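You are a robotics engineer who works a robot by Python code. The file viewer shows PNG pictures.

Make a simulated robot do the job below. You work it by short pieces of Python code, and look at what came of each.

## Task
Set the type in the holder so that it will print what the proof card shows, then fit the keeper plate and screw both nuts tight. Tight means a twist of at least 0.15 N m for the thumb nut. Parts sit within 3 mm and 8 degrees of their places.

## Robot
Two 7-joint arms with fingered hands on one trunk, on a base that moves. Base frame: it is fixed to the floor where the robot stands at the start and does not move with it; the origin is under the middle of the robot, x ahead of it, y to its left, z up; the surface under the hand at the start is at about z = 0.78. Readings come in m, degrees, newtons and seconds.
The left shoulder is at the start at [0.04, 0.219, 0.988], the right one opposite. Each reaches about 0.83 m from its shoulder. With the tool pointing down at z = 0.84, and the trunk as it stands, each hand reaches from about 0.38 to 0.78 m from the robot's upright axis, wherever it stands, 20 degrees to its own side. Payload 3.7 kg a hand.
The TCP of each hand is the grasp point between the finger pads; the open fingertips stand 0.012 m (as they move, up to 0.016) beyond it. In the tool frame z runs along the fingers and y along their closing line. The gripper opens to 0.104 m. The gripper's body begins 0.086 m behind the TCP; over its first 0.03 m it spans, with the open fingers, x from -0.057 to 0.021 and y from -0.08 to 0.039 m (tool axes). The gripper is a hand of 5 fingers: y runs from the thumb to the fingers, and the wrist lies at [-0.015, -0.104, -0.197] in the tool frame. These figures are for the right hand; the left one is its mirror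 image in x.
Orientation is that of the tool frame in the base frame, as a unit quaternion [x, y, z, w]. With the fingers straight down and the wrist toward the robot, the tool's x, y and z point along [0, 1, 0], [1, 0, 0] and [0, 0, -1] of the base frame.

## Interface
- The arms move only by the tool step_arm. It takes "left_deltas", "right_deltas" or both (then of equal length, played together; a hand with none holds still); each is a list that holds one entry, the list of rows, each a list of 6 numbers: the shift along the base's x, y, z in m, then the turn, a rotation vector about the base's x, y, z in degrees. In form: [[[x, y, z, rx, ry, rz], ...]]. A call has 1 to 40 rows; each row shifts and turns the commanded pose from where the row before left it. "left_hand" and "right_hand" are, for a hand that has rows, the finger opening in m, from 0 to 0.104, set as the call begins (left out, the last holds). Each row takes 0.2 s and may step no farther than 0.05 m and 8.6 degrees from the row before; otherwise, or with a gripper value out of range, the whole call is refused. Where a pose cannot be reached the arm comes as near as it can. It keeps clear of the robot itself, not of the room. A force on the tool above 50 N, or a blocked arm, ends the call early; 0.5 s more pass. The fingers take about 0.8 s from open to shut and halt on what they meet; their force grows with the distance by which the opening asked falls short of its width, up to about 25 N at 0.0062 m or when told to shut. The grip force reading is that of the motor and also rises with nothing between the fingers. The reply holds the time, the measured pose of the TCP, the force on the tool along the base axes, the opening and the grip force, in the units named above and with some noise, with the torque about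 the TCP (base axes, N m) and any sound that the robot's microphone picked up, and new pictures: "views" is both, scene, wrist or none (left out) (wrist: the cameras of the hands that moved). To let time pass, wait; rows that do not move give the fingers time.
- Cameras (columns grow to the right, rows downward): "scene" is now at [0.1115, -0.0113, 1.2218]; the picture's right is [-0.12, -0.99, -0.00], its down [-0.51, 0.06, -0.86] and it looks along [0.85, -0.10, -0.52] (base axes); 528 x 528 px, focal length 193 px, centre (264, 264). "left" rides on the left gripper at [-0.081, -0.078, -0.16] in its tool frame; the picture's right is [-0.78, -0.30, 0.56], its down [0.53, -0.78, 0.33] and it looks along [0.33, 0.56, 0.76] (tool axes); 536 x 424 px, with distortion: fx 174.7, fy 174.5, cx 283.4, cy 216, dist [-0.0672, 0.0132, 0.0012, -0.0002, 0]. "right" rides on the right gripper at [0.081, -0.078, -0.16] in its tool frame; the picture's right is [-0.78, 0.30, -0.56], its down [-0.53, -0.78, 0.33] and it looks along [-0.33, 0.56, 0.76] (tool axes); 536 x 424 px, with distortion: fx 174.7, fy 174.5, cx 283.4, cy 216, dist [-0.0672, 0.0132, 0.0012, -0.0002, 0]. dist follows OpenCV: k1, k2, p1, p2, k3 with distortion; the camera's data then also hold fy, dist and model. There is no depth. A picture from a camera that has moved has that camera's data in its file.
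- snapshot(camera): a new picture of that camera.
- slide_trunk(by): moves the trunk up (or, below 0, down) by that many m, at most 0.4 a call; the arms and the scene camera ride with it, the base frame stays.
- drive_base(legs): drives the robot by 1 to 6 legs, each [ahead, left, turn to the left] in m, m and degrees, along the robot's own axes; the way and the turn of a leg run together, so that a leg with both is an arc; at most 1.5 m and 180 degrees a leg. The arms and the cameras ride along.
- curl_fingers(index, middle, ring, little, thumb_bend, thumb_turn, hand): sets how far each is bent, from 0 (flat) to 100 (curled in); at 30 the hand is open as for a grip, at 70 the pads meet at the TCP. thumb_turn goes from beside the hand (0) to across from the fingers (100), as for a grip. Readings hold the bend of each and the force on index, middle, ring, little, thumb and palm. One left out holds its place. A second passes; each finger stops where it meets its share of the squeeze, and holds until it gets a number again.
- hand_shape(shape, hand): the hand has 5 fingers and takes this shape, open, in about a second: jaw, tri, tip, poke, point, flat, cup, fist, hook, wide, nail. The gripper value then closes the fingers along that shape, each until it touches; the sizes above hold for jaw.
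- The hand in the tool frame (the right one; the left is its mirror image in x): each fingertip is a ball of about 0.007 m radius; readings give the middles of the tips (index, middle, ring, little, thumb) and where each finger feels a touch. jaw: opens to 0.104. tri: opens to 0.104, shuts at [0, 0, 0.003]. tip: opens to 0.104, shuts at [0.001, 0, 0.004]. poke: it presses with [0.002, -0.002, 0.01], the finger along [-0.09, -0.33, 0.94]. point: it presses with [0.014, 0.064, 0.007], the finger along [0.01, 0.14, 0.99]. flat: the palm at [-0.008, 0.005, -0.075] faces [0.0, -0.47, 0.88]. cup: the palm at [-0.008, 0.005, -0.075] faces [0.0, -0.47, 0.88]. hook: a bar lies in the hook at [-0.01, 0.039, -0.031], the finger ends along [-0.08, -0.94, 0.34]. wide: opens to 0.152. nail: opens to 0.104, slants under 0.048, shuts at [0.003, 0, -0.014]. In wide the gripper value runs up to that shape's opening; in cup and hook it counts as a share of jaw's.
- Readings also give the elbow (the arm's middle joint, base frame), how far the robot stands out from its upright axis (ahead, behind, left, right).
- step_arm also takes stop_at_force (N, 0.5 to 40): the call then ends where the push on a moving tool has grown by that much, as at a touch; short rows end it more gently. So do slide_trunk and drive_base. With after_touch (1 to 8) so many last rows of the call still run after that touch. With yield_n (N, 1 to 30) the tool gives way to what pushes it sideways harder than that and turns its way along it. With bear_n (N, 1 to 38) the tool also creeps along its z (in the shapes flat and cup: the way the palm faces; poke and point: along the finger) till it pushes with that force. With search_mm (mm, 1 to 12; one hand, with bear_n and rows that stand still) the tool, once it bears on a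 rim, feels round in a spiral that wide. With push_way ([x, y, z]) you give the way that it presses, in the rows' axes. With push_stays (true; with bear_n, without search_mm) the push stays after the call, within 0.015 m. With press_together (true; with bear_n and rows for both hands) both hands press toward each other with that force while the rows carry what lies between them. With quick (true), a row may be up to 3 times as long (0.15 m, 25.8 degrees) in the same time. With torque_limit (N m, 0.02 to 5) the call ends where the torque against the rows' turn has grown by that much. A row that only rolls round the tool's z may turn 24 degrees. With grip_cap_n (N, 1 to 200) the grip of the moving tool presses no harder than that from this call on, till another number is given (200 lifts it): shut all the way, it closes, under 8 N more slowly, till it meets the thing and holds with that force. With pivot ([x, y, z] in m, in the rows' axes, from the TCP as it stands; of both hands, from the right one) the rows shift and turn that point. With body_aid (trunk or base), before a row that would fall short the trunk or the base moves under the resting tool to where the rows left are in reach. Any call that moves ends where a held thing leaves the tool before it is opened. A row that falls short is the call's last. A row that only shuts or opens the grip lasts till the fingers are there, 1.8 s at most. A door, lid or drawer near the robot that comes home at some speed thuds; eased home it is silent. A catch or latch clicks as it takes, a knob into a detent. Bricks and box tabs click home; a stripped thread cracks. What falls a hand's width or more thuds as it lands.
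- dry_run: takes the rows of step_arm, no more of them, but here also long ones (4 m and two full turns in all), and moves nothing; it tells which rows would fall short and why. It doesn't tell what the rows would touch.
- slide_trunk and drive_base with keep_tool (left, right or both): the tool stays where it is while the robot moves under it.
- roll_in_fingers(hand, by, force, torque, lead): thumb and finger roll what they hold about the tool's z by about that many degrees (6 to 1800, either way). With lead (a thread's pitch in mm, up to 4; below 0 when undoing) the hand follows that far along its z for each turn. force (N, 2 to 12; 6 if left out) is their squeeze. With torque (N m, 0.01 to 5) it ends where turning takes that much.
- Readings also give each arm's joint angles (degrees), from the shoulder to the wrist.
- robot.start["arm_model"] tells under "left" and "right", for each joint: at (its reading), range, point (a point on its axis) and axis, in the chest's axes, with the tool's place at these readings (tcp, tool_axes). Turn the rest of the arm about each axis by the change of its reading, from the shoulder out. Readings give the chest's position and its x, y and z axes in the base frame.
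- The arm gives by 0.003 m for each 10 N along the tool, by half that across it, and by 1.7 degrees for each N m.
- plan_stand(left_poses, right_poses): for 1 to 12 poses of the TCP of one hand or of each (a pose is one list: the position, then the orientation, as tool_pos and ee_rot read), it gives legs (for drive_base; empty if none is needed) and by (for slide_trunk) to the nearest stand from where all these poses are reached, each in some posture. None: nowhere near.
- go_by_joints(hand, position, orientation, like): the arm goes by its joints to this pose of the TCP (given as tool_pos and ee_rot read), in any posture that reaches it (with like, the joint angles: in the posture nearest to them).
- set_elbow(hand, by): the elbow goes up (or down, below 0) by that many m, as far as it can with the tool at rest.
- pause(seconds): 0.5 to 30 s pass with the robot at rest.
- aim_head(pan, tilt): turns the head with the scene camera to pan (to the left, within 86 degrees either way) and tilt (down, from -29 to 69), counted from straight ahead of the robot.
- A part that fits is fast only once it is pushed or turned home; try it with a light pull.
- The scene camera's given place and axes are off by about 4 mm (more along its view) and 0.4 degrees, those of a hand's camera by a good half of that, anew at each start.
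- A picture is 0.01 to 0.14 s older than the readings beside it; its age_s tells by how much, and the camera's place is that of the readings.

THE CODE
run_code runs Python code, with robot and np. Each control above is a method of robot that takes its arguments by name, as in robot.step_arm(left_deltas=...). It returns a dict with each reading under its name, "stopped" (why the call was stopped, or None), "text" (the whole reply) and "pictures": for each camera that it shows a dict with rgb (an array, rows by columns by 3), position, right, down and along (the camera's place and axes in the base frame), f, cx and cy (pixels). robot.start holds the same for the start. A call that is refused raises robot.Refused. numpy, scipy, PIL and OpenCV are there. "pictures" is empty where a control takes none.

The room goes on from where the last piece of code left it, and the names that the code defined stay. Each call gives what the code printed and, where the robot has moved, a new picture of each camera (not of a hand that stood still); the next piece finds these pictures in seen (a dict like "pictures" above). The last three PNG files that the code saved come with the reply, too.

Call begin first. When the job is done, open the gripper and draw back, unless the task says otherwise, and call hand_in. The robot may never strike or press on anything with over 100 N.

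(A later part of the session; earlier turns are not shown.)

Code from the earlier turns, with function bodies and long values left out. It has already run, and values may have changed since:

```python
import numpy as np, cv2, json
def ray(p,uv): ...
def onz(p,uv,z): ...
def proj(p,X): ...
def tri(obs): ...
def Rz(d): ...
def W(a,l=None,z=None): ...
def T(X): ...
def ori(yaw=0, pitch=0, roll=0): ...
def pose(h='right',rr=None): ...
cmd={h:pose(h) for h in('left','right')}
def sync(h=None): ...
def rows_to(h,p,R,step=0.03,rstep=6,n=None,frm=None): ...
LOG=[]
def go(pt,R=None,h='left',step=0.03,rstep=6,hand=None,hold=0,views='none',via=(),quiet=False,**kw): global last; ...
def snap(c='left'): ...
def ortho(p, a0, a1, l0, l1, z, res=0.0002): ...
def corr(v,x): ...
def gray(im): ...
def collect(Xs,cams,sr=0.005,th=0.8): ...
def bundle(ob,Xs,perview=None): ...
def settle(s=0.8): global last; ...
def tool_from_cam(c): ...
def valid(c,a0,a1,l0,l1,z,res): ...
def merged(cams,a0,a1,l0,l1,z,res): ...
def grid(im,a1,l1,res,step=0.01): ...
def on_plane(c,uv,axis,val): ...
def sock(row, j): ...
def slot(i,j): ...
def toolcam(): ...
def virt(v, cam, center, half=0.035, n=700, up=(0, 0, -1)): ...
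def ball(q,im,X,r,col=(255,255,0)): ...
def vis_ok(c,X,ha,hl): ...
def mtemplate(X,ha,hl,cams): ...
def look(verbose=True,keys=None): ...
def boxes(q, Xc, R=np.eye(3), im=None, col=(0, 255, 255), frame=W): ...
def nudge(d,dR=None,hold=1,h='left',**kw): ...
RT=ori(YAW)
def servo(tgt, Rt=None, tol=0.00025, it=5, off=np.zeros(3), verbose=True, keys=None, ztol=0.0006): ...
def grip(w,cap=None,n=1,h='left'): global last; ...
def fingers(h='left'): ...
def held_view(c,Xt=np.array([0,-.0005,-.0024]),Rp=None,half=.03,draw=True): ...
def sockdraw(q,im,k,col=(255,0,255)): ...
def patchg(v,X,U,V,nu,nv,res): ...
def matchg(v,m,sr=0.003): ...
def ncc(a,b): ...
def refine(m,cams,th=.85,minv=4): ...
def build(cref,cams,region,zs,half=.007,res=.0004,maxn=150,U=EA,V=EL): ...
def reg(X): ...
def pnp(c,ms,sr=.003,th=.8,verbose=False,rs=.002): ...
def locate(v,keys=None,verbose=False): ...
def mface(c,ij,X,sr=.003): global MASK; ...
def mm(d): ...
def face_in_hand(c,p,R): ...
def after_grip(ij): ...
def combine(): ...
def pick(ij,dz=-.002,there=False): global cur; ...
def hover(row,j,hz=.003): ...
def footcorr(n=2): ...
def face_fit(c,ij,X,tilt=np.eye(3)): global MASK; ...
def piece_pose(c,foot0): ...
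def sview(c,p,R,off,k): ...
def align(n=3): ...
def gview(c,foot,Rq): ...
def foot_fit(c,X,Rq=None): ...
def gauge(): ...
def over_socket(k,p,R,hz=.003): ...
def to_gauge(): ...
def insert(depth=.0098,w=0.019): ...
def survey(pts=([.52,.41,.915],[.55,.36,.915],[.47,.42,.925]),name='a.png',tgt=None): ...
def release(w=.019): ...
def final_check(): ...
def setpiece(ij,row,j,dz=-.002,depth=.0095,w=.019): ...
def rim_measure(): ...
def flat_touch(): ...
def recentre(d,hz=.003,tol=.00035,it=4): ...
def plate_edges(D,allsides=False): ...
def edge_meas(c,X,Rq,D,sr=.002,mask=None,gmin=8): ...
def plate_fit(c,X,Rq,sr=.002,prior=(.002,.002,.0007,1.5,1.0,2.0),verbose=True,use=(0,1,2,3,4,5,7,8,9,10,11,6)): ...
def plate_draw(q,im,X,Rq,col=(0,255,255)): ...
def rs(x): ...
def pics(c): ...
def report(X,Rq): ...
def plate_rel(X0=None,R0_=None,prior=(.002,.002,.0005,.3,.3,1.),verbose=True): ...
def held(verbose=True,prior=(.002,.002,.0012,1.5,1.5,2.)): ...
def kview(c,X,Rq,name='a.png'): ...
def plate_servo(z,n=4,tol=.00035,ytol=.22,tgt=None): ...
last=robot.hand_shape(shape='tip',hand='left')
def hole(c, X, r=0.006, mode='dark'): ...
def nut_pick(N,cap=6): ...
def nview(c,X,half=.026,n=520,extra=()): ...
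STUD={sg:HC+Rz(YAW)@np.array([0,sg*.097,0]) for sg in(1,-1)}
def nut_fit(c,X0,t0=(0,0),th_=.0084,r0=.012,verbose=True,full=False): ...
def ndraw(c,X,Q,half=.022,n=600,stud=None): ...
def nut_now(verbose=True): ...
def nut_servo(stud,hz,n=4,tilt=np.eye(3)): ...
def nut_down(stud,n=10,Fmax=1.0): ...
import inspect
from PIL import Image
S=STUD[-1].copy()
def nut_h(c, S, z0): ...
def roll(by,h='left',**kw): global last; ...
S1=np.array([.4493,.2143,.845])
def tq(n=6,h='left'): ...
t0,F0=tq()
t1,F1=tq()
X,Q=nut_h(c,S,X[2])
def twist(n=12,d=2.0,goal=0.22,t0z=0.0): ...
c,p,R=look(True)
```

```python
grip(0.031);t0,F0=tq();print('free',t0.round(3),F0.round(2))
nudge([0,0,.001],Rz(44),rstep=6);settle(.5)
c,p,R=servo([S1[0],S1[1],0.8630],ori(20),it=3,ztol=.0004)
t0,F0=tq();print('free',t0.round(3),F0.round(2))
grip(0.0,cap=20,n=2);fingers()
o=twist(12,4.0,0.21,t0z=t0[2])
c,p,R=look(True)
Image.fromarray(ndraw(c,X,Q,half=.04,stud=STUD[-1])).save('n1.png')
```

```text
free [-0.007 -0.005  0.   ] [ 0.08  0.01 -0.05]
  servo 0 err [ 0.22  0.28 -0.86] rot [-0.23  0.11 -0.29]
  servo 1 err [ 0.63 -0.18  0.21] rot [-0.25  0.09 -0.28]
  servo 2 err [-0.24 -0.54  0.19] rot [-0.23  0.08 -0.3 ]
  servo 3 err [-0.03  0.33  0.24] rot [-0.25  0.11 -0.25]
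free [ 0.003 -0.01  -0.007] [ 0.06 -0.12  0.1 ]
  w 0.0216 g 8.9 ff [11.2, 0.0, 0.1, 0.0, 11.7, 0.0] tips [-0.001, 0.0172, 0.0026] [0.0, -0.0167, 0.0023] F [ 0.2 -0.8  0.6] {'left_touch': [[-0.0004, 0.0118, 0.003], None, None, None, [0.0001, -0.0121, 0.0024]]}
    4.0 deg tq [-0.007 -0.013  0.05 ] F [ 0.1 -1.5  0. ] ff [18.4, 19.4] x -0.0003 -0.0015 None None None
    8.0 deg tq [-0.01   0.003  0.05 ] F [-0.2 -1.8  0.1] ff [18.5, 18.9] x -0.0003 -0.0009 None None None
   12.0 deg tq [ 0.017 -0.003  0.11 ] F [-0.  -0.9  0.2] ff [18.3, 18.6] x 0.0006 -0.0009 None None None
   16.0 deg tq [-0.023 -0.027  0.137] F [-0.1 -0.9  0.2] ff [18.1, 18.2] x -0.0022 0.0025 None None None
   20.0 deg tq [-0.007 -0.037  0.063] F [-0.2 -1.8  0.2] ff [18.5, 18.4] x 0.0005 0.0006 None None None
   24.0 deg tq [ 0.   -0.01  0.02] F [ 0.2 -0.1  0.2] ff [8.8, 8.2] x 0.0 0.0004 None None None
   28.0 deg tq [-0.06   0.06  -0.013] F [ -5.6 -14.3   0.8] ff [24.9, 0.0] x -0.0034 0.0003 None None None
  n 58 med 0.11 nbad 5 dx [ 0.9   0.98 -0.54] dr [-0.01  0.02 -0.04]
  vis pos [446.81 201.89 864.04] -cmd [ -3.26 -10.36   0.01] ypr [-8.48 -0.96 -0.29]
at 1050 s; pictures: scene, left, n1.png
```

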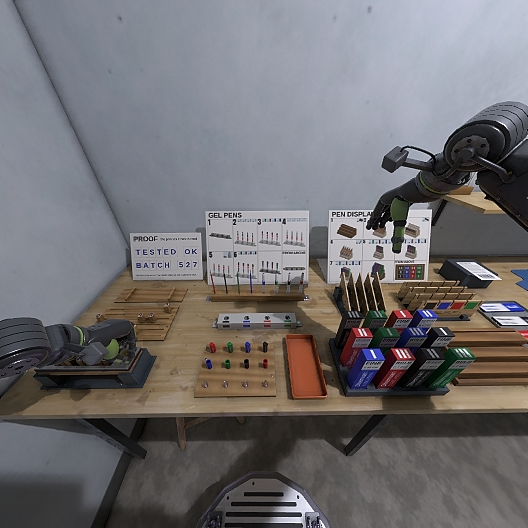

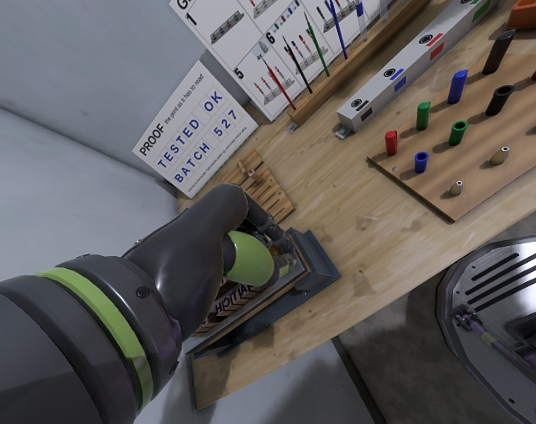

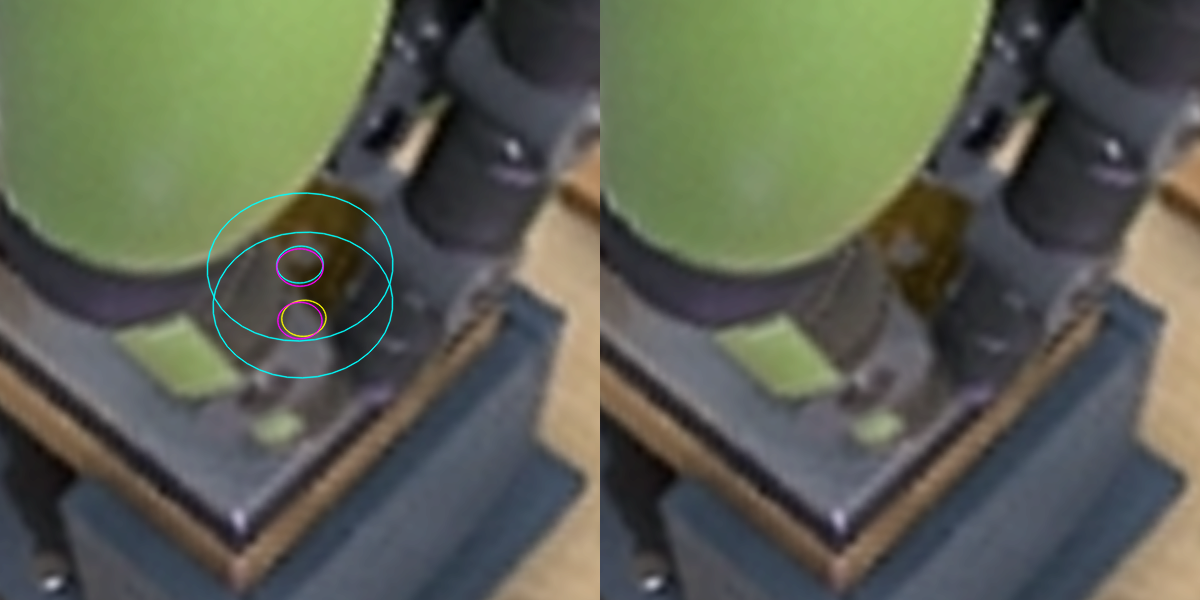

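```python
print(last['text'])
print(T(pose('left')[0]),T(cmd['left'][0]))
for t_ in LOG[-3:]: print('---');print(t_[:900])
```

```text
t: 1049.9
left_tool_pos: [0.4799, -0.1018, 0.8643]
left_ee_rot: [0.923, 0.385, -0.009, 0.001]
left_contact_force: [-15.1, -14.4, -0.1]
left_mean force: [-14.09, -12.17, 1.45]
left_torque: [-0.09, 0.07, -0.01]
left_gripper_width: 0.0035
left_grasp_force: 19.8
left_shape: tip
left_bend: [72.0, 93.0, 96.0, 97.0, 67.0, 100.0]
left_finger forces: [24.9, 0.0, 0.0, 0.0, 0.0, 0.0]
left_fingertips: [[-0.0034, -0.0005, 0.0022], [0.0076, -0.0035, -0.048], [0.0246, -0.0065, -0.056], [0.036, -0.0077, -0.0627], [0.0003, -0.0109, 0.002]]
left_touch: [[0.0011, -0.0011, 0.0051], -, -, -, -]
left_joint angles: [48.0, 96.1, -56.8, 136.3, 62.6, -51.3, 44.0]
left_elbow: [0.3454, 0.2656, 1.1089]
right_tool_pos: [0.2419, -0.6832, 1.1066]
right_ee_rot: [0.894, 0.449, 0.001, -0.001]
right_contact_force: [0.3, 0.7, 0.3]
right_mean force: [0.01, 0.33, 0.13]
right_torque: [-0.03, 0.01, 0.02]
right_gripper_width: 0.1034
right_grasp_force: 0.2
right_shape: jaw
right_bend: [30.0, 30.0, 30.0, 30.0, 30.0, 97.0]
right_finger forces: [0.1, 0.0, 0.0, 0.0, 0.0, 0.0]
right_fingertips: [[0.0061, 0.0581, 0.0033], [-0.0112, 0.0601, 0.0036], [-0.0289, 0.0598, 0.0003], [-0.0434, 0.0568, -0.0184], [0.0005, -0.0593, 0.0019]]
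right_joint angles: [104.0, 53.8, -67.6, 95.4, -102.9, 94.8, -141.5]
right_elbow: [-0.0923, -0.6582, 1.1447]
trunk travel left (down, up): [-0.329, 0.143]
robot x, y, heading: [-0.0031, -0.1453, -36.7]
stands out: [0.596, 0.387, 0.602, 0.542]
chest position: [-0.0063, -0.1465, 1.0883]
chest axes: [[0.8027, -0.5963, -0.0003], [0.5963, 0.8027, 0.0029], [-0.0015, -0.0025, 1.0]]
head pan, tilt: [0.0, 35.1]
[0.447  0.2021 0.8643] [0.4501 0.2123 0.864 ]
---
t: 1043.7
left_tool_pos: [0.4882, -0.0939, 0.8625]
left_ee_rot: [0.89, 0.455, 0.001, -0.003]
left_contact_force: [-2.2, -1.1, 0.3]
left_torque: [-0.01, -0.01, 0.08]
left_gripper_width: 0.0179
left_grasp_force: 20.2
left_shape: tip
left_bend: [62.0, 100.0, 100.0, 100.0, 63.0, 100.0]
left_finger forces: [18.4, 0.0, 0.0, 0.0, 18.1, 0.0]
left_fingertips: [[0.0003, 0.0159, 0.0048], [0.0079, -0.0032, -0.059], [0.0256, -0.004, -0.0648], [0.0374, -0.0056, -0.0701], [0.0031, -0.0167, 0.0015]]
left_touch: [[-0.0006, 0.0122, 0.0039], -, -, -, [0.0022, -0.0122, 0.0013]]
left_joint angles: [47.7, 94.5, -57.0, 137.9, 54.7, -57.8, 56.3]
left_elbow: [0.3475, 0.259, 1.1071]
right_tool_pos: [0.2433, -0.6837, 1.1069]
right_ee_rot: [0.894, 0.449, 0.0, -0.001]
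right_contact_force: [1.2, -1.0, 0.1]
right_torque: [0.0, 0.02, -0.01]
right_gripper_width: 0.1034
right_grasp_force: 0.0
right_shape: jaw
right_bend:
---
t: 1046.1
left_tool_pos: [0.4893, -0.0945, 0.8641]
left_ee_rot: [0.905, 0.426, 0.0, -0.002]
left_contact_force: [-0.6, -0.5, -0.2]
left_torque: [0.0, -0.05, 0.05]
left_gripper_width: 0.0208
left_grasp_force: 12.5
left_shape: tip
left_bend: [62.0, 100.0, 100.0, 100.0, 62.0, 100.0]
left_finger forces: [10.3, 0.0, 0.0, 0.1, 10.5, 0.0]
left_fingertips: [[0.0, 0.0177, 0.004], [0.0078, -0.0024, -0.0595], [0.0245, -0.004, -0.0656], [0.0371, -0.0059, -0.0716], [0.0004, -0.0165, 0.0026]]
left_touch: [[0.0002, 0.0132, 0.0041], -, -, -, [0.0005, -0.0121, 0.0027]]
left_joint angles: [47.4, 95.6, -57.0, 136.8, 57.4, -54.4, 50.8]
left_elbow: [0.3426, 0.2616, 1.1107]
right_tool_pos: [0.2435, -0.6834, 1.107]
right_ee_rot: [0.894, 0.449, 0.0, -0.001]
right_contact_force: [-0.3, -0.3, -0.7]
right_torque: [-0.01, -0.03, -0.01]
right_gripper_width: 0.1034
right_grasp_force: 0.1
right_shape: jaw
right_bend: 
---
t: 1048.4
left_tool_pos: [0.489, -0.0945, 0.8641]
left_ee_rot: [0.919, 0.394, 0.001, -0.003]
left_contact_force: [1.4, 1.5, 0.6]
left_torque: [-0.03, -0.05, 0.13]
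left_gripper_width: 0.0199
left_grasp_force: 20.1
left_shape: tip
left_bend: [62.0, 100.0, 100.0, 100.0, 63.0, 100.0]
left_finger forces: [13.7, 0.0, 0.0, 0.1, 13.8, 0.0]
left_fingertips: [[-0.001, 0.017, 0.0049], [0.0078, -0.0024, -0.0595], [0.0245, -0.004, -0.0656], [0.0365, -0.0051, -0.0702], [0.0004, -0.0165, 0.0026]]
left_touch: [[-0.0014, 0.0131, 0.0047], -, -, -, [0.0001, -0.0117, 0.003]]
left_joint angles: [48.0, 96.5, -56.8, 135.9, 61.5, -52.1, 44.5]
left_elbow: [0.3409, 0.2663, 1.1134]
right_tool_pos: [0.2435, -0.6814, 1.1071]
right_ee_rot: [0.894, 0.449, 0.0, -0.001]
right_contact_force: [-0.5, -0.8, -0.5]
right_torque: [0.02, -0.01, 0.04]
right_gripper_width: 0.1034
right_grasp_force: 0.0
right_shape: jaw
right_bend
at 1050 s; pictures: none, as the robot has not moved
```

```python
grip(0.036,n=3);fingers();settle(.6);print(T(pose('left')[0]),T(last['left_mean force']).round(1),last.get('sound'))
sync('left');nudge([0,0,.02],step=.005,stop_at_force=5);print(last['stopped']);settle(.6)
c,p,R=look(True)
X,Q=nut_h(c,S,.8608)
Image.fromarray(ndraw(c,X,Q,half=.05,stud=STUD[-1])).save('n1.png')
print(last['chest position'],last['robot x, y, heading'])
```

```text
w 0.0347 g 0.1 ff [0.1, 0.0, 0.0, 0.0, 0.1, 0.0] tips [0.0003, 0.025, 0.0044] [-0.0002, -0.0262, 0.0028] F [ 0.5 -0.7  0.3] {}
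[0.4448 0.2007 0.8621] [ 0.   0.  -0.3] None
None
  n 55 med 0.1 nbad 2 dx [ 0.34 -0.    0.66] dr [-0.   -0.01  0.03]
  vis pos [449.73 214.09 882.5 ] -cmd [ 4.92 13.4   0.4 ] ypr [-7.69  0.04 -0.25]
  nut top z 861.29 side [-0.16  0.2 ] tilt [-0.2  1.5]
[-0.0046, -0.1447, 1.0875] [-0.0031, -0.1452, -36.7]
at 1055 s; pictures: scene, left, n1.png
```

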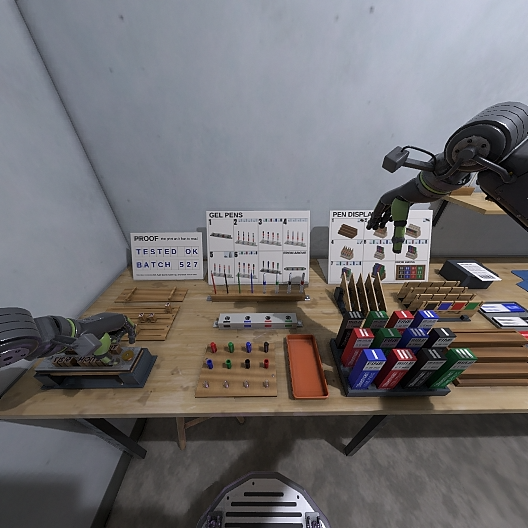

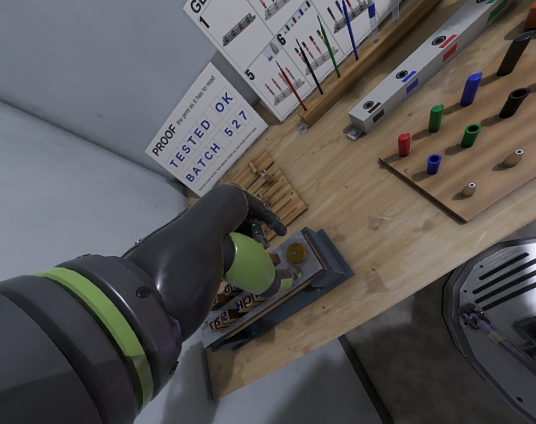

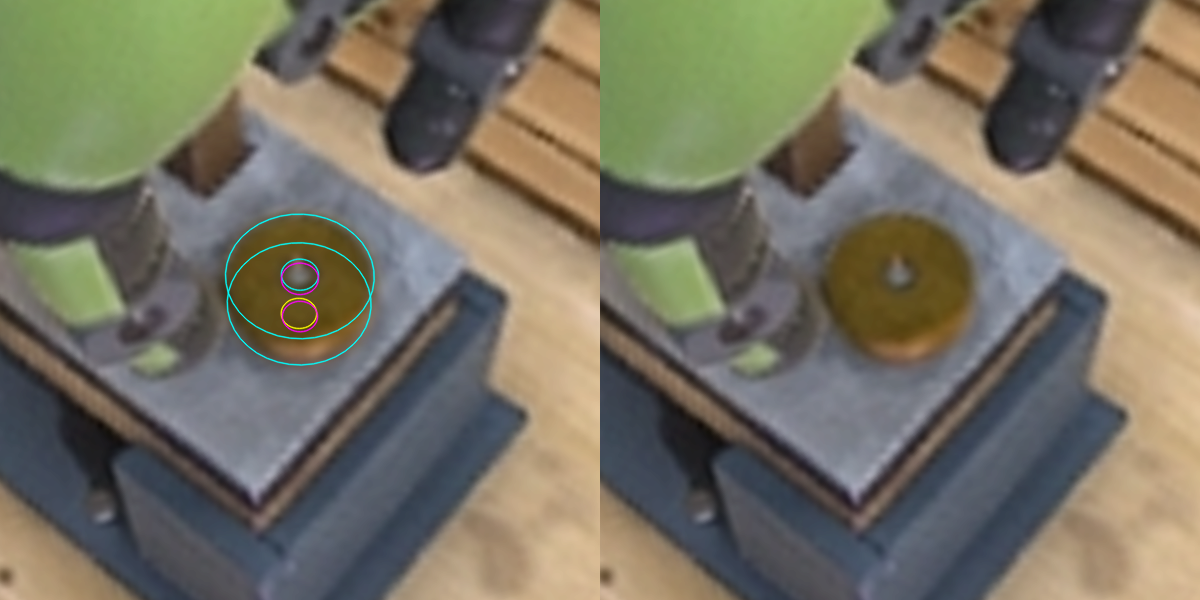

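```python
cmd['left']=(W(p),R)
go([S1[0],S1[1]-.01,.92],RT,hold=1)
last=robot.hand_shape(shape='tri',hand='left');print(last['left_fingertips'],last['left_gripper_width'])
for w in(.036,.024,.018):
    grip(w,n=2);settle(.5);print(w,last['left_gripper_width'],last['left_bend'],last['left_fingertips'])
grip(.036)
c,p,R=look(True);print(last['chest position'],last['left_joint angles'])
for j in robot.start['arm_model']['left']:
    print(j, robot.start['arm_model']['left'][j] if j!='joints' else [(q['range']) for q in robot.start['arm_model']['left'][j]])
```

```text
left t 1056.1 pos [0.449  0.2048 0.9212] yaw/roll/pitch [ 0.3 -0.   0.3] F [ 0.1 -1.   0.3] w 0.0347 g 0.1 stop None
[[-0.0085, 0.0583, 0.0037], [0.0088, 0.055, 0.004], [0.0247, -0.0067, -0.0545], [0.0365, -0.0074, -0.0617], [-0.0001, -0.0589, 0.0015]] 0.1003
0.036 0.0362 [57.0, 56.0, 95.0, 96.0, 56.0, 100.0] [[-0.008, 0.0237, 0.0041], [0.0089, 0.0257, 0.0045], [0.0247, -0.0067, -0.0545], [0.0364, -0.0081, -0.0607], [0.0, -0.0268, 0.0039]]
0.024 0.0232 [61.0, 61.0, 95.0, 96.0, 62.0, 100.0] [[-0.0088, 0.0194, 0.0041], [0.0095, 0.0194, 0.0036], [0.0246, -0.0073, -0.0561], [0.0372, -0.007, -0.0624], [0.0, -0.0199, 0.0036]]
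0.018 0.0165 [64.0, 63.0, 95.0, 96.0, 64.0, 100.0] [[-0.0077, 0.016, 0.0037], [0.0088, 0.0158, 0.0035], [0.0254, -0.0069, -0.0554], [0.0361, -0.0078, -0.0613], [0.0001, -0.0171, 0.0031]]
  n 59 med 0.09 nbad 2 dx [-2.11  0.05  0.18] dr [-0.01  0.02  0.04]
  vis pos [448.69 204.54 921.07] -cmd [-0.61  0.24  1.07] ypr [ 0.27 -0.01  0.23]
[-0.0046, -0.1447, 1.0875] [53.7, 93.8, -47.0, 139.0, 68.1, -67.8, 51.7]
at [-12.05, 144.6, 42.92, 107.7, 117.86, -63.69, 51.9]
range [[-66.0, 170.0], [-23.0, 147.0], [-147.0, 147.0], [2.0, 144.0], [-164.0, 164.0], [-115.0, 115.0], [-172.0, 172.0]]
point [[0.0392, 0.1511, 0.0005], [0.0392, 0.2197, 0.0005], [0.0553, 0.2748, 0.0764], [0.1089, 0.3924, 0.258], [0.1834, 0.334, 0.2728], [0.3245, 0.1937, 0.2689], [0.3577, 0.1936, 0.225]]
axis [[0.0, -1.0, 0.0005], [0.9782, -0.0001, -0.2079], [-0.1694, -0.5796, -0.7971], [0.578, 0.5966, -0.5567], [-0.7089, 0.705, 0.0195], [-0.6274, -0.6178, -0.474], [-0.6029, 0.0002, 0.7978]]
slides [False, False, False, False, False, False, False]
tcp [0.4293, 0.1786, 0.0718]
tool_axes [[-0.0006, 1.0, -0.0008], [1.0, 0.0006, 0.0014], [0.0014, -0.0008, -1.0]]
at 1064 s; pictures: scene, left
```

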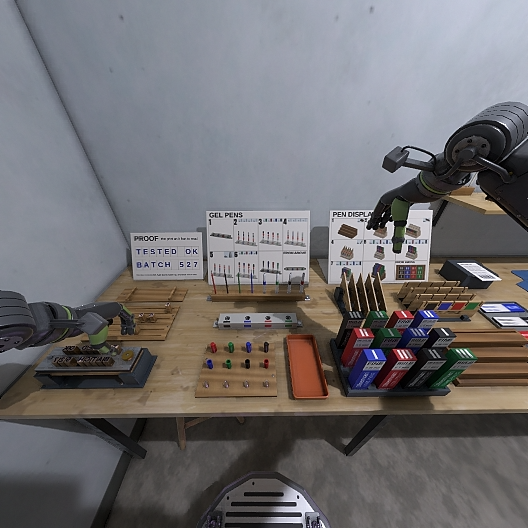

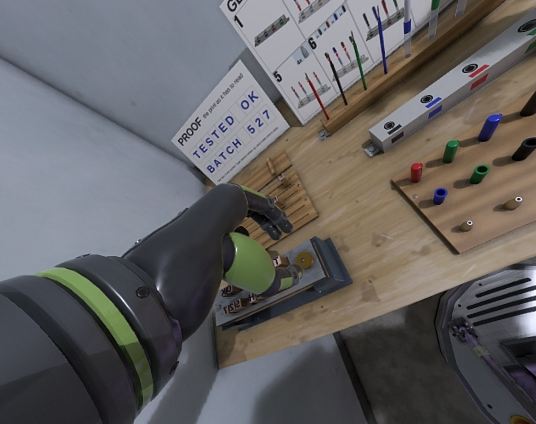

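```python
go([S1[0]-.001,S1[1],.885],RT,hold=1,quiet=True);settle(.5)
c,p,R=servo([S1[0]-.001,S1[1],0.880],RT,it=2,tol=.0005,ztol=.001)
nudge([0,0,.8645-p[2]],step=.004,stop_at_force=2.5);print(last['stopped']);settle(.5)
c,p,R=servo([S1[0]-.001,S1[1],0.8628],RT,it=2,tol=.0004,ztol=.0004);fingers()
t0,F0=tq();print('free',t0.round(3),F0.round(2))
grip(0.0,cap=12,n=2);settle(1.0);fingers();print(last['left_fingertips'])
t1,F1=tq();print('gripped',t1.round(3),T(F1).round(2));fingers()
c,p,R=look(True)
Image.fromarray(ndraw(c,X,Q,half=.04,stud=STUD[-1])).save('n1.png')
```

```text
servo 0 err [ 0.39  0.59 -6.26] rot [0.04 0.24 0.14]
  servo 1 err [-0.33 -0.31  0.5 ] rot [0.06 0.25 0.14]
None
  servo 0 err [-0.13  0.16 -1.69] rot [0.05 0.24 0.14]
  servo 1 err [ 0.28 -0.41 -0.2 ] rot [0.05 0.23 0.13]
  servo 2 err [-0.5   0.27 -0.23] rot [0.07 0.23 0.14]
  w 0.0339 g 0.0 ff [0.1, 0.0, 0.0, 0.0, 0.0, 0.0] tips [-0.0094, 0.0252, 0.0043] [0.0001, -0.0249, 0.003] F [ 0.1  0.2 -0.1] {}
free [-0.005 -0.003 -0.008] [-0.06  0.03  0.03]
  w 0.0158 g 8.4 ff [3.6, 5.5, 0.0, 0.0, 9.3, 0.0] tips [-0.0089, 0.0146, 0.004] [-0.0007, -0.0173, 0.0032] F [ 0.  -0.2  1.3] {'left_touch': [[-0.006, 0.0111, 0.0038], [0.0064, 0.0122, 0.0042], None, None, [-0.0004, -0.011, 0.0031]]}
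[[-0.0089, 0.0146, 0.004], [0.0097, 0.0161, 0.0043], [0.0249, -0.0062, -0.0659], [0.0376, -0.0059, -0.0698], [-0.0007, -0.0173, 0.0032]]
gripped [ 0.008 -0.003 -0.003] [-0.63 -0.16  0.65]
  w 0.0158 g 8.4 ff [3.5, 5.6, 0.0, 0.0, 9.2, 0.0] tips [-0.0089, 0.0146, 0.004] [-0.0007, -0.0173, 0.0032] F [-0.5 -0.5  0.1] {'left_touch': [[-0.0052, 0.0111, 0.0042], [0.0065, 0.0114, 0.0046], None, None, [-0.0001, -0.0105, 0.003]]}
  n 57 med 0.09 nbad 0 dx [-0.38 -0.04 -1.1 ] dr [ 0.01 -0.04  0.08]
  vis pos [448.5  214.43 862.55] -cmd [-0.34 -0.2   0.7 ] ypr [ 0.25 -0.07  0.26]
at 1078 s; pictures: scene, left, n1.png
```

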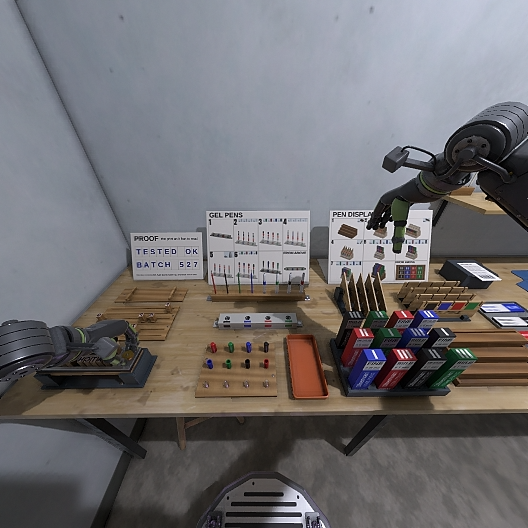

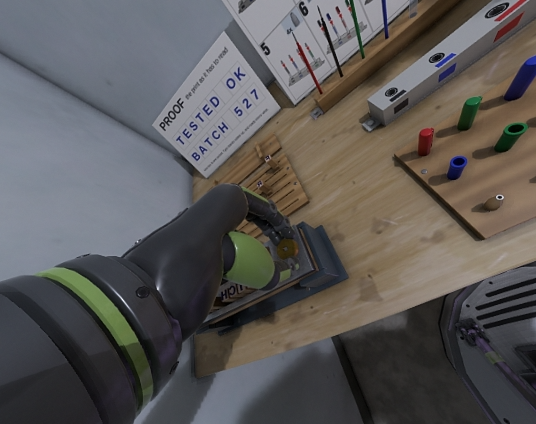

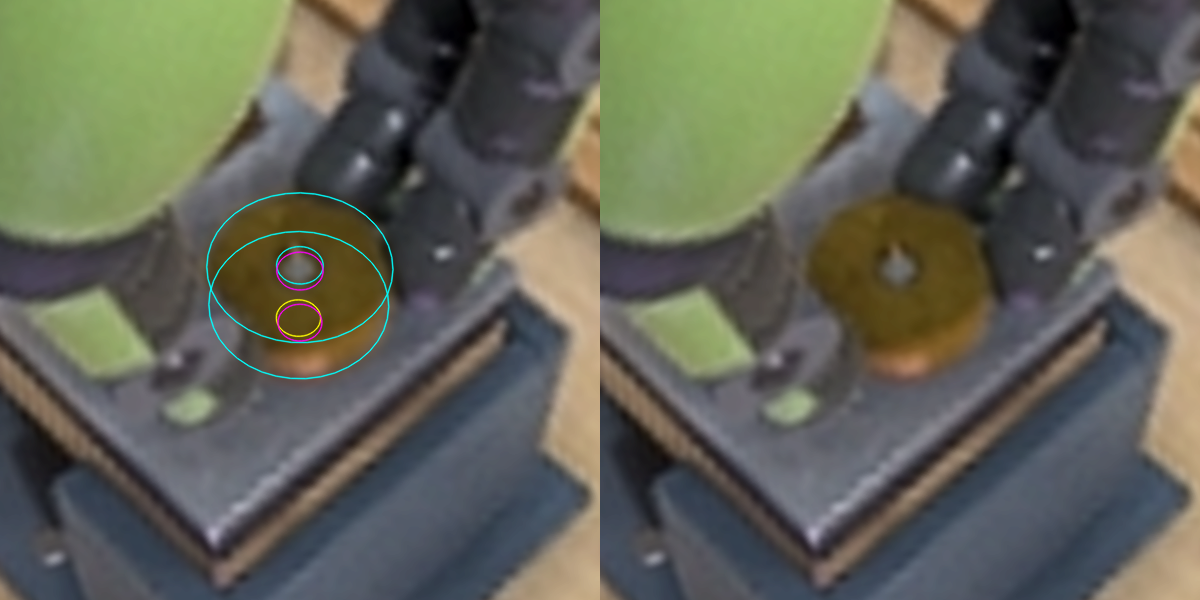

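```python
def twist(n=10,d=2.5,goal=0.21,t0z=0.0,gmin=10):
    out=[]
    for i in range(n):
        nudge([0,0,0],Rz(-d),hold=0)
        snd=last.get('sound');t_i=last['left_torque'][2]
        t,F=tq(3);out.append(t[2]-t0z);ff=last['left_finger forces']
        print('  %5.1f deg tq %.3f (%.2f)'%(d*(i+1),t[2]-t0z,t_i),'F',T(F).round(1),'ff',ff[0],ff[1],ff[4],'x',[last['left_fingertips'][k][0] for k in(0,1,4)],'z',last['left_tool_pos'][2],last['chest position'][2],snd,last.get('sound'),last['stopped'])
        if t[2]-t0z>goal or np.abs(F).max()>5 or ff[4]<gmin: break
    return out
grip(0.0,cap=22,n=2);settle(1.0);fingers()
o=twist(10,2.5,0.21,t0z=-.005)
c,p,R=look(True)
Image.fromarray(ndraw(c,X,Q,half=.04,stud=STUD[-1])).save('n1.png')
```

```text
w 0.014 g 21.6 ff [9.5, 9.8, 0.0, 0.0, 21.1, 0.0] tips [-0.0098, 0.0143, 0.0035] [0.0005, -0.0161, 0.0025] F [-2.5 -1.6  0. ] {'left_touch': [[-0.0073, 0.0101, 0.0042], [0.007, 0.0111, 0.0045], None, None, [-0.0004, -0.0106, 0.0032]]}
    2.5 deg tq 0.048 (0.02) F [-2.3 -1.  -0.1] ff 9.2 9.7 21.3 x [-0.0098, 0.0081, -0.0015] z 0.8635 1.0875 None None None
    5.0 deg tq 0.068 (0.01) F [-2.1 -1.1  0.1] ff 11.3 10.9 22.1 x [-0.0077, 0.0102, -0.0015] z 0.8632 1.0875 None None None
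    7.5 deg tq 0.095 (0.08) F [-2.4 -1.4 -0.1] ff 10.8 11.7 22.8 x [-0.0077, 0.0102, -0.0015] z 0.8632 1.0875 None None None
   10.0 deg tq 0.172 (0.19) F [-2.4 -2.3  0. ] ff 10.9 12.3 23.4 x [-0.0077, 0.0102, 0.0002] z 0.8632 1.0865 None None None
   12.5 deg tq 0.182 (0.15) F [-2.1 -3.1 -0.2] ff 10.8 12.6 23.0 x [-0.0077, 0.0102, 0.0002] z 0.8632 1.0865 None None None
   15.0 deg tq 0.208 (0.15) F [-1.9 -3.1  0.1] ff 11.3 14.4 22.6 x [-0.0077, 0.0078, 0.0032] z 0.8632 1.0865 None None None
   17.5 deg tq 0.192 (0.22) F [-1.8 -0.9  0.2] ff 11.1 13.1 22.2 x [-0.0092, 0.008, 0.0013] z 0.8626 1.0865 None None None
   20.0 deg tq 0.158 (0.16) F [-0.1  2.   0.1] ff 11.3 13.4 21.7 x [-0.0092, 0.008, 0.0001] z 0.8628 1.0881 None None None
   22.5 deg tq 0.198 (0.21) F [1.  2.2 0.2] ff 12.2 14.1 21.6 x [-0.0092, 0.008, -0.0016] z 0.8628 1.0881 None None None
   25.0 deg tq 0.208 (0.21) F [1.1 3.4 0.4] ff 11.7 14.1 22.2 x [-0.0092, 0.008, -0.0027] z 0.8628 1.0881 None None None
  n 50 med 0.11 nbad 1 dx [ 0.32 -0.28 -0.88] dr [-0.04 -0.01  0.05]
  vis pos [449.14 215.23 862.54] -cmd [0.3  0.6  0.69] ypr [-23.99  -0.2    0.15]
at 1101 s; pictures: scene, left, n1.png
```

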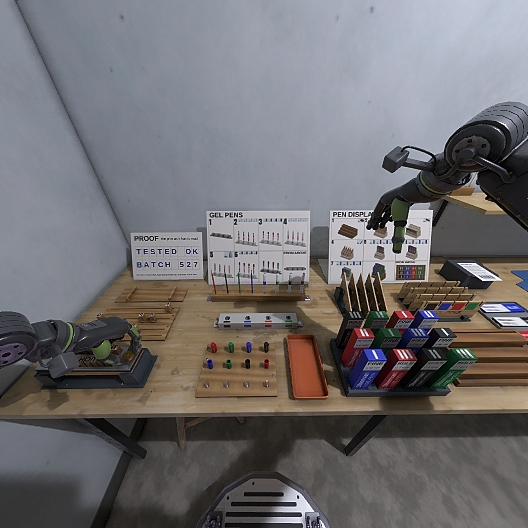

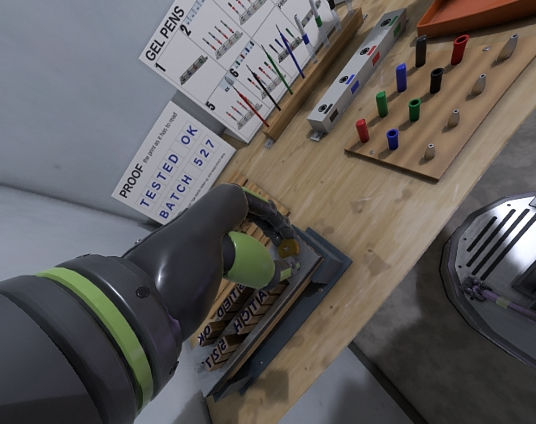

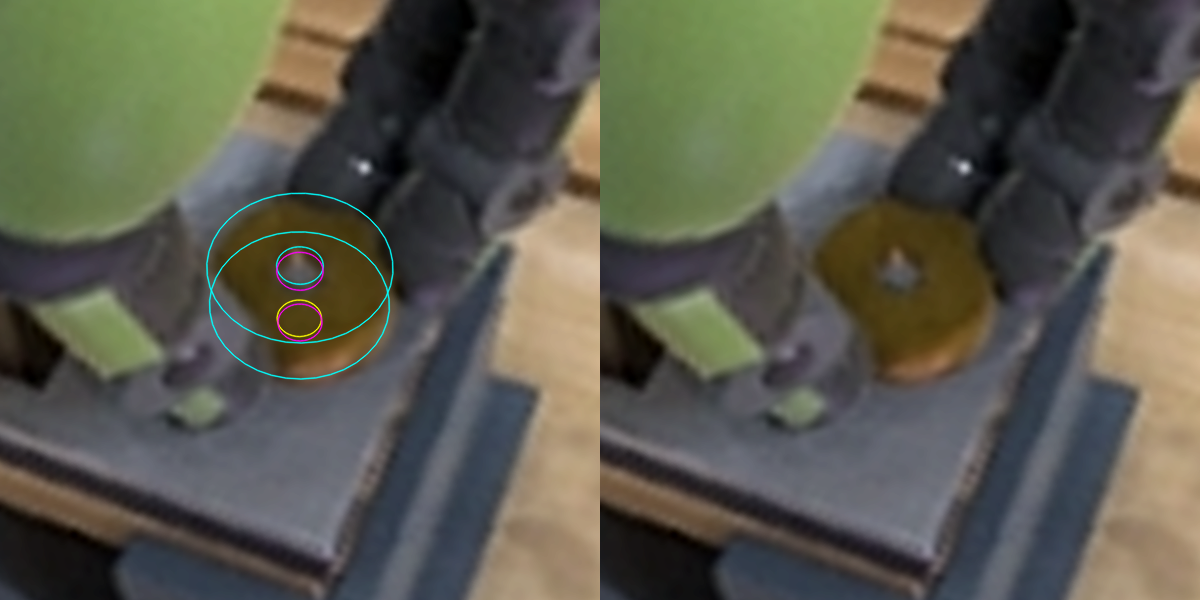

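```python
t,F=tq(8);print('holding',t.round(3))
nudge([0,0,0],Rz(5),hold=0);grip(0.036,n=2);t0,F0=tq();print('free',t0.round(3),F0.round(2))
nudge([0,0,.001],Rz(20),rstep=5);settle(.5)
c,p,R=servo([S1[0]-.0005,S1[1],0.8626],RT,it=2,tol=.0004,ztol=.0004);fingers()
t0,F0=tq();print('free',t0.round(3),F0.round(2))
grip(0.0,cap=12,n=2);settle(.6);grip(0.0,cap=25,n=2);settle(1.0);fingers()
o=twist(11,2.5,0.25,t0z=t0[2])
c,p,R=look(True)
Image.fromarray(ndraw(c,X,Q,half=.04,stud=STUD[-1])).save('n1.png')
```

```text
holding [ 0.014 -0.01   0.179]
free [0.005 0.    0.003] [ 0.1   0.   -0.05]
  servo 0 err [-0.07  0.16 -0.39] rot [ 0.19 -0.04  0.34]
  w 0.0365 g 0.1 ff [0.1, 0.0, 0.0, 0.0, 0.1, 0.0] tips [-0.0078, 0.0249, 0.0037] [0.0005, -0.0263, 0.0033] F [0.1 0.7 0.4] {}
free [-0.01  -0.003  0.017] [ 0.1  -0.07 -0.07]
  w 0.0166 g 24.5 ff [12.1, 11.6, 0.0, 0.0, 23.2, 0.0] tips [-0.0084, 0.0163, 0.0023] [0.0013, -0.0153, 0.0028] F [-2.5 -0.3  0.3] {'left_touch': [[-0.0058, 0.0132, 0.0029], [0.0066, 0.012, 0.0033], None, None, [-0.0001, -0.0095, 0.0035]]}
    2.5 deg tq -0.073 (-0.02) F [-2.7 -0.9  0. ] ff 13.5 11.5 24.2 x [-0.0078, 0.0098, 0.0013] z 0.8641 1.0881 None None None
    5.0 deg tq -0.053 (-0.02) F [-2.2 -0.9 -0. ] ff 12.9 11.1 23.5 x [-0.0078, 0.0098, -0.0005] z 0.8642 1.0881 None None None
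    7.5 deg tq 0.010 (0.03) F [-2.8 -0.8  0.1] ff 10.2 10.9 22.5 x [-0.0096, 0.0094, -0.0005] z 0.8636 1.0881 None None None
   10.0 deg tq 0.083 (0.15) F [-3.3 -0.1 -0.2] ff 10.6 11.3 23.0 x [-0.0096, 0.0094, 0.0] z 0.8635 1.0883 None None None
   12.5 deg tq 0.133 (0.18) F [-3.3  0.3 -0. ] ff 11.8 12.1 23.4 x [-0.0096, 0.0099, -0.0007] z 0.8635 1.0883 None None None
   15.0 deg tq 0.150 (0.16) F [-3.   0.4  0.1] ff 12.2 12.7 24.1 x [-0.0096, 0.0099, -0.0006] z 0.8634 1.0883 None None None
   17.5 deg tq 0.197 (0.23) F [-2.3  0.4 -0.1] ff 13.0 14.3 24.1 x [-0.0079, 0.0099, 0.0002] z 0.8638 1.0872 None None None
   20.0 deg tq 0.207 (0.19) F [-1.7 -0.7  0.2] ff 13.6 16.8 22.8 x [-0.0079, 0.0088, 0.0029] z 0.8632 1.0872 None None None
   22.5 deg tq 0.180 (0.23) F [-0.1  1.  -0. ] ff 13.6 16.2 22.8 x [-0.0079, 0.0088, 0.0016] z 0.8634 1.0872 None None None
   25.0 deg tq 0.187 (0.23) F [1.  2.1 0. ] ff 14.3 16.0 22.4 x [-0.0079, 0.008, 0.0006] z 0.8634 1.0872 None None None
   27.5 deg tq 0.207 (0.22) F [1.1 2.3 0.1] ff 14.4 16.1 22.9 x [-0.0083, 0.0084, -0.0003] z 0.8635 1.0872 None None None
  n 47 med 0.09 nbad 4 dx [-1.15 -0.24  0.23] dr [0.01 0.01 0.02]
  vis pos [448.64 215.64 863.29] -cmd [-0.2   1.01  0.44] ypr [-26.67  -0.07   0.55]
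at 1142 s; pictures: scene, n1.png
```

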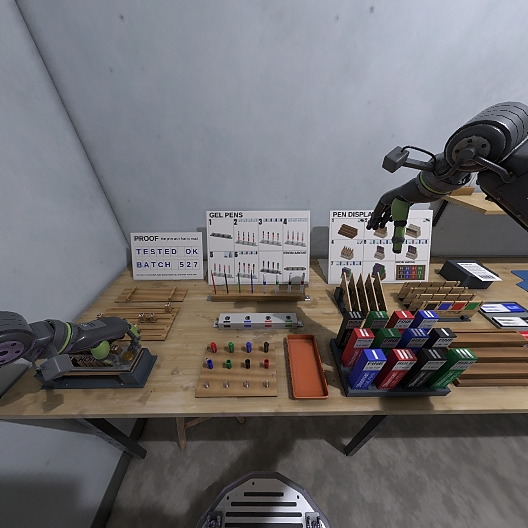

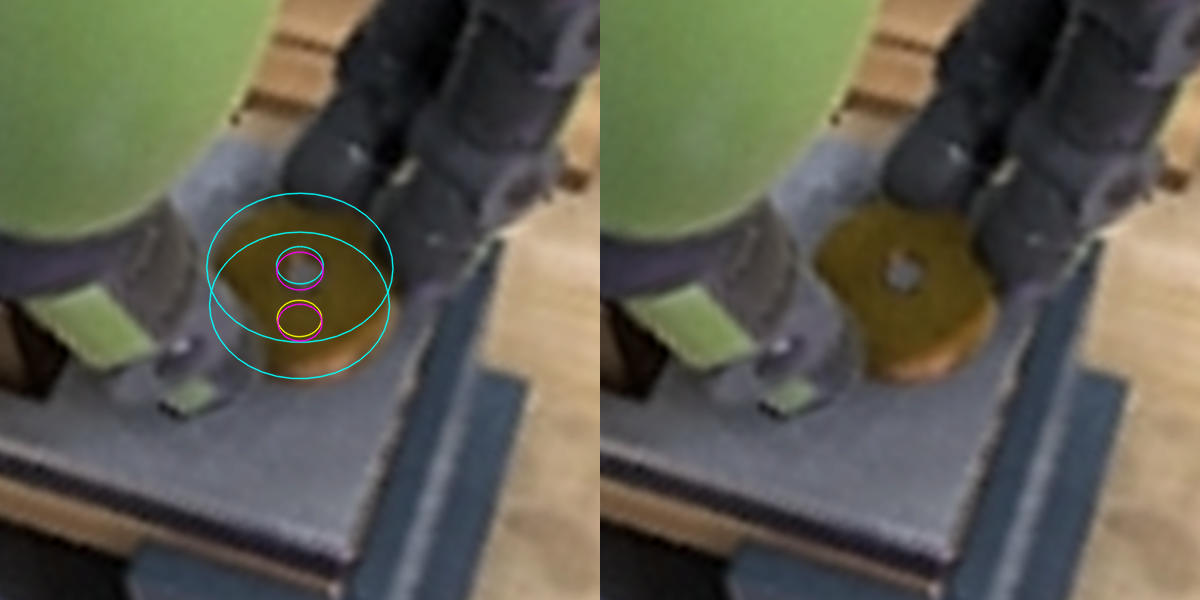

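```python
t,F=tq(8);print('holding',t.round(3))
grip(0.036,n=3);t0,F0=tq();print('free',t0.round(3),F0.round(2));fingers()
nudge([0,0,.03],step=.005,stop_at_force=4);print(last['stopped'])
go([S1[0],S1[1]+.005,.905],RT,hold=1);settle(.5)
c,p,R=look(True);X,Q=nut_h(c,S,.861)
Image.fromarray(ndraw(c,X,Q,half=.05,stud=STUD[-1])).save('n1.png')
import re
ks=set()
for t_ in LOG:
    for ln in t_.split('\n'):
        k=ln.split(':')[0]
        if k not in ks: ks.add(k)
print(ks)
print([(t_.split('\n')[0],ln) for t_ in LOG for ln in t_.split('\n') if re.search('sound|heard|crack|click|thud',ln)])
```

```text
holding [ 0.016 -0.059  0.222]
free [-0.007 -0.017 -0.008] [-0.03 -0.    0.19]
  w 0.0376 g 0.0 ff [0.0, 0.0, 0.0, 0.0, 0.2, 0.0] tips [-0.0079, 0.0246, 0.004] [0.0005, -0.0268, 0.004] F [-0.1  0.  -0.6] {}
None
left t 1153.5 pos [0.4495 0.2193 0.9064] yaw/roll/pitch [ 0.3 -0.2  0.4] F [-1.1 -0.  -0.1] w 0.0376 g 0.2 stop None
  n 64 med 0.1 nbad 6 dx [-1.   -0.21 -0.29] dr [-0.04 -0.06 -0.05]
  vis pos [448.59 219.5  905.96] -cmd [-0.71  0.2   0.96] ypr [ 0.2  -0.11  0.21]
  nut top z 859.09 side [ 0.04 -0.04] tilt [-0.3  2.3]
{'left_gripper_width', 'chest axes', 'left_ee_rot', 'right_fingertips', 'left_finger forces', 'left_elbow', 'right_torque', 'right_contact_force', 't', 'left_torque', 'right_finger forces', "left joints allow a turn about the tool's z of", 'right_tool_pos', 'right_mean force', 'left_grasp_force', 'right_elbow', 'right_joint angles', 'head pan, tilt', 'fingers rolled', 'left_bend', 'stopped in row 4 (left hand)', 'left_touch', 'left_joint angles', 'right_bend', 'right_shape', 'stopped in row 5 (left hand)', 'stands out', 'left_fingertips', 'left_mean force', 'right_gripper_width', 'chest position', 'right_grasp_force', 'right_ee_rot', 'left_tool_pos',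 'stopped', 'left_shape', 'robot x, y, heading', 'stopped in row 3 (left hand)', 'left_contact_force', 'trunk travel left (down, up)', 'strokes'}
[]
at 1154 s; pictures: scene, left, n1.png
```

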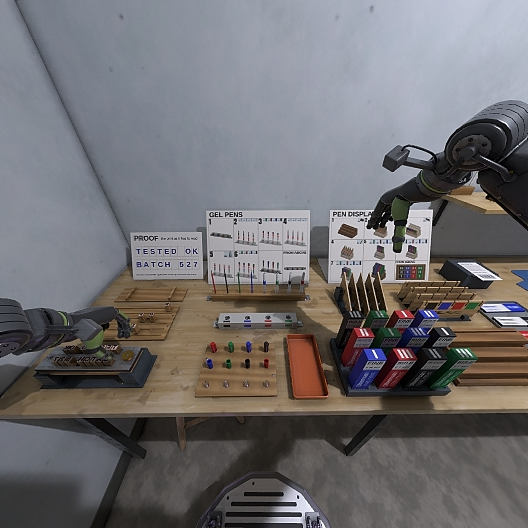

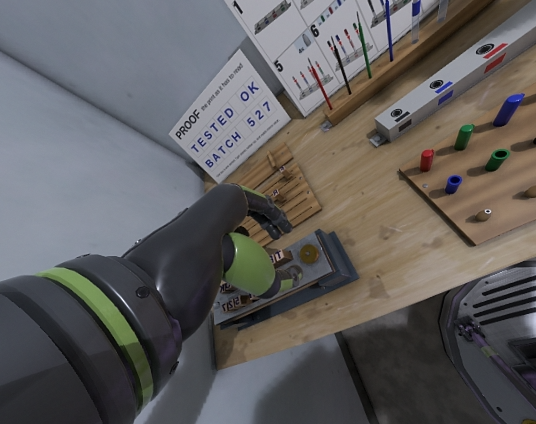

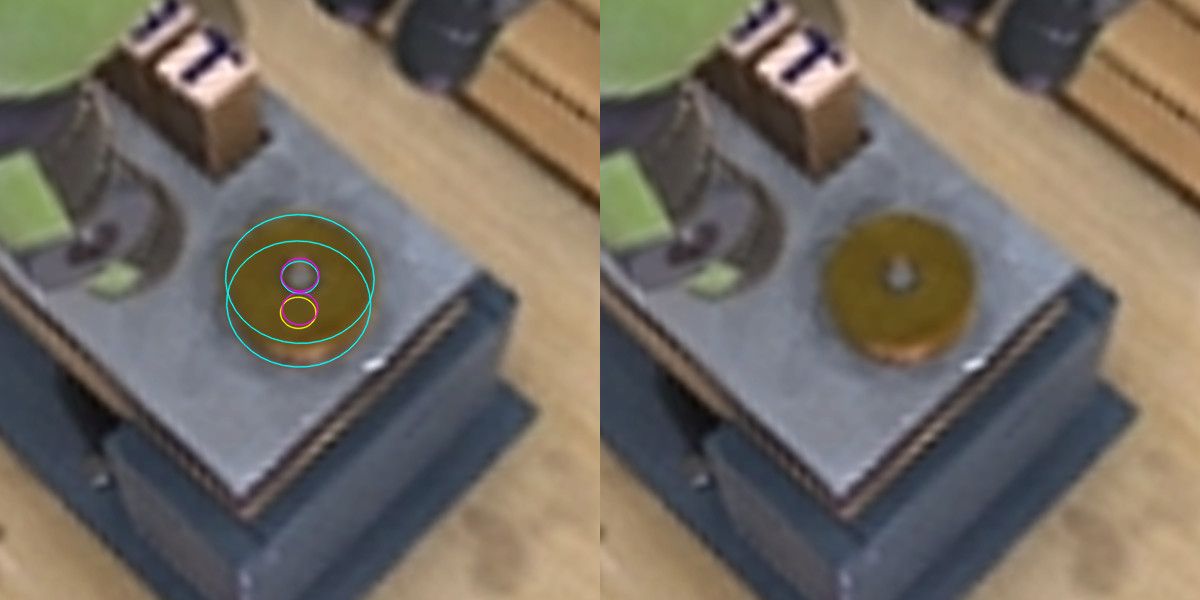

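```python
last=robot.hand_shape(shape='tip',hand='left') if False else last
go([.47,.27,.97],RT,hold=1)
sync('right')
print(T(cmd['right'][0]))
Rr=ori(0)
tgt=[.56,-.58,1.06]
print(robot.dry_run(right_deltas=[rows_to('right',W(tgt),Rr,.03,6)])['text'])
v=snap('right');Image.fromarray(cv2.resize(v['rgb'],None,fx=2.5,fy=2.5,interpolation=cv2.INTER_CUBIC)).save('r.png')
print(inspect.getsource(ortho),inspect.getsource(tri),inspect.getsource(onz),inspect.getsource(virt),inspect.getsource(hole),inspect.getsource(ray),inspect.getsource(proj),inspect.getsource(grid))
```

```text
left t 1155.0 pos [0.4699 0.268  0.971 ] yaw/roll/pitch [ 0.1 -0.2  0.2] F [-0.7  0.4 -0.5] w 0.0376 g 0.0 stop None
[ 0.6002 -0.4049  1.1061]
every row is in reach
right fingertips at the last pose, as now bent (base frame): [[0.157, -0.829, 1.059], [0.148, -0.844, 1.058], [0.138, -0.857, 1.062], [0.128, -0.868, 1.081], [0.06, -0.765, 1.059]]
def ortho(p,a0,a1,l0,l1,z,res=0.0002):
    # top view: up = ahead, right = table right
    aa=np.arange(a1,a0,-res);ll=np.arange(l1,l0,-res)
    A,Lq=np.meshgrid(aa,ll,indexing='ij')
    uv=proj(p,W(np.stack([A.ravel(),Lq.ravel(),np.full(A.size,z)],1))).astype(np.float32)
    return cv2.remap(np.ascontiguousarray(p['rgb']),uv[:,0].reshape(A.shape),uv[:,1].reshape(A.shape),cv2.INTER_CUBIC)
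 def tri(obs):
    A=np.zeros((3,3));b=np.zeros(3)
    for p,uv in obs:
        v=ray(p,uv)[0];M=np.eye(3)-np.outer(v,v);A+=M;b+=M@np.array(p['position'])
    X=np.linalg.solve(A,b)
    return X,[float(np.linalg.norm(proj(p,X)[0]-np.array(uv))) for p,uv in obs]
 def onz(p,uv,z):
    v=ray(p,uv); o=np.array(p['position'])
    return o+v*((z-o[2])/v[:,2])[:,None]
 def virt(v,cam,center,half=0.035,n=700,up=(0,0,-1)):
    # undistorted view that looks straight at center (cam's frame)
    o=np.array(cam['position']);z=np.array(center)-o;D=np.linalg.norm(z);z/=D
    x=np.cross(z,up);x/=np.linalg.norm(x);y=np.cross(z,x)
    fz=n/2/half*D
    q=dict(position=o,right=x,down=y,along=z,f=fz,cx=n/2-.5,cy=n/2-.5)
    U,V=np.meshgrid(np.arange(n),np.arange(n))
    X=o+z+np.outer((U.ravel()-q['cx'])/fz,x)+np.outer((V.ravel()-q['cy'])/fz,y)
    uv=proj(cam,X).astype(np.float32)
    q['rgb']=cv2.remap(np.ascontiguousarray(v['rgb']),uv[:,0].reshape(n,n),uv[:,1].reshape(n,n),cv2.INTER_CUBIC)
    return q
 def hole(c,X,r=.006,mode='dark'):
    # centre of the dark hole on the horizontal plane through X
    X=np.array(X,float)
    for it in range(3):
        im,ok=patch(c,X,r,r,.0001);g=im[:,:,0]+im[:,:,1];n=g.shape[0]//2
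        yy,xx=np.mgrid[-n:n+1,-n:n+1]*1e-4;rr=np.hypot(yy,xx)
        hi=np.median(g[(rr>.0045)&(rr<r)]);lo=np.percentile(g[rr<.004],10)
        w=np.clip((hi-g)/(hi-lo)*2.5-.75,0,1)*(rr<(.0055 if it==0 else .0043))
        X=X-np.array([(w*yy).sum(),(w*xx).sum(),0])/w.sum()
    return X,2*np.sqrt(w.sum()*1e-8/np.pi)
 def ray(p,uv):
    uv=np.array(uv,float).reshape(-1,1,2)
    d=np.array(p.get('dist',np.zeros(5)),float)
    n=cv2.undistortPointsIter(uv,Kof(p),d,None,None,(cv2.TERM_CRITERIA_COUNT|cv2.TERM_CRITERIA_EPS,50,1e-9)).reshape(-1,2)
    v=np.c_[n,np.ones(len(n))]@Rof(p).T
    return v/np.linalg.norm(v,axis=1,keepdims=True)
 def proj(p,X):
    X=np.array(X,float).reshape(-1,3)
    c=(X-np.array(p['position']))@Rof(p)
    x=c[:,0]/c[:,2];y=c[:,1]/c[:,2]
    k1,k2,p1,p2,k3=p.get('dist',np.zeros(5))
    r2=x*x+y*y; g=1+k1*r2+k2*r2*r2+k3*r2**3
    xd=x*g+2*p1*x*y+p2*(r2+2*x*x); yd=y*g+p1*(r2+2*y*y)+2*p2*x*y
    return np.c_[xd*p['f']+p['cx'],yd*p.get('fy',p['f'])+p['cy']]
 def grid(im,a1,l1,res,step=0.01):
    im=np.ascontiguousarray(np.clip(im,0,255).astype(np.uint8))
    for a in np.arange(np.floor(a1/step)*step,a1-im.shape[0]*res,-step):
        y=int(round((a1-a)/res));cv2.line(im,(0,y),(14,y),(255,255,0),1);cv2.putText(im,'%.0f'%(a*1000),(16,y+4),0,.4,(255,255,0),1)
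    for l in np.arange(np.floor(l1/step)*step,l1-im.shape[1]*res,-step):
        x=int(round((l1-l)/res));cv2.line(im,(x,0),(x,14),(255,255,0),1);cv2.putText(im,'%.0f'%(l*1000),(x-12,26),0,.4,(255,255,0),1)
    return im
at 1155 s; pictures: scene, left, r.png
```

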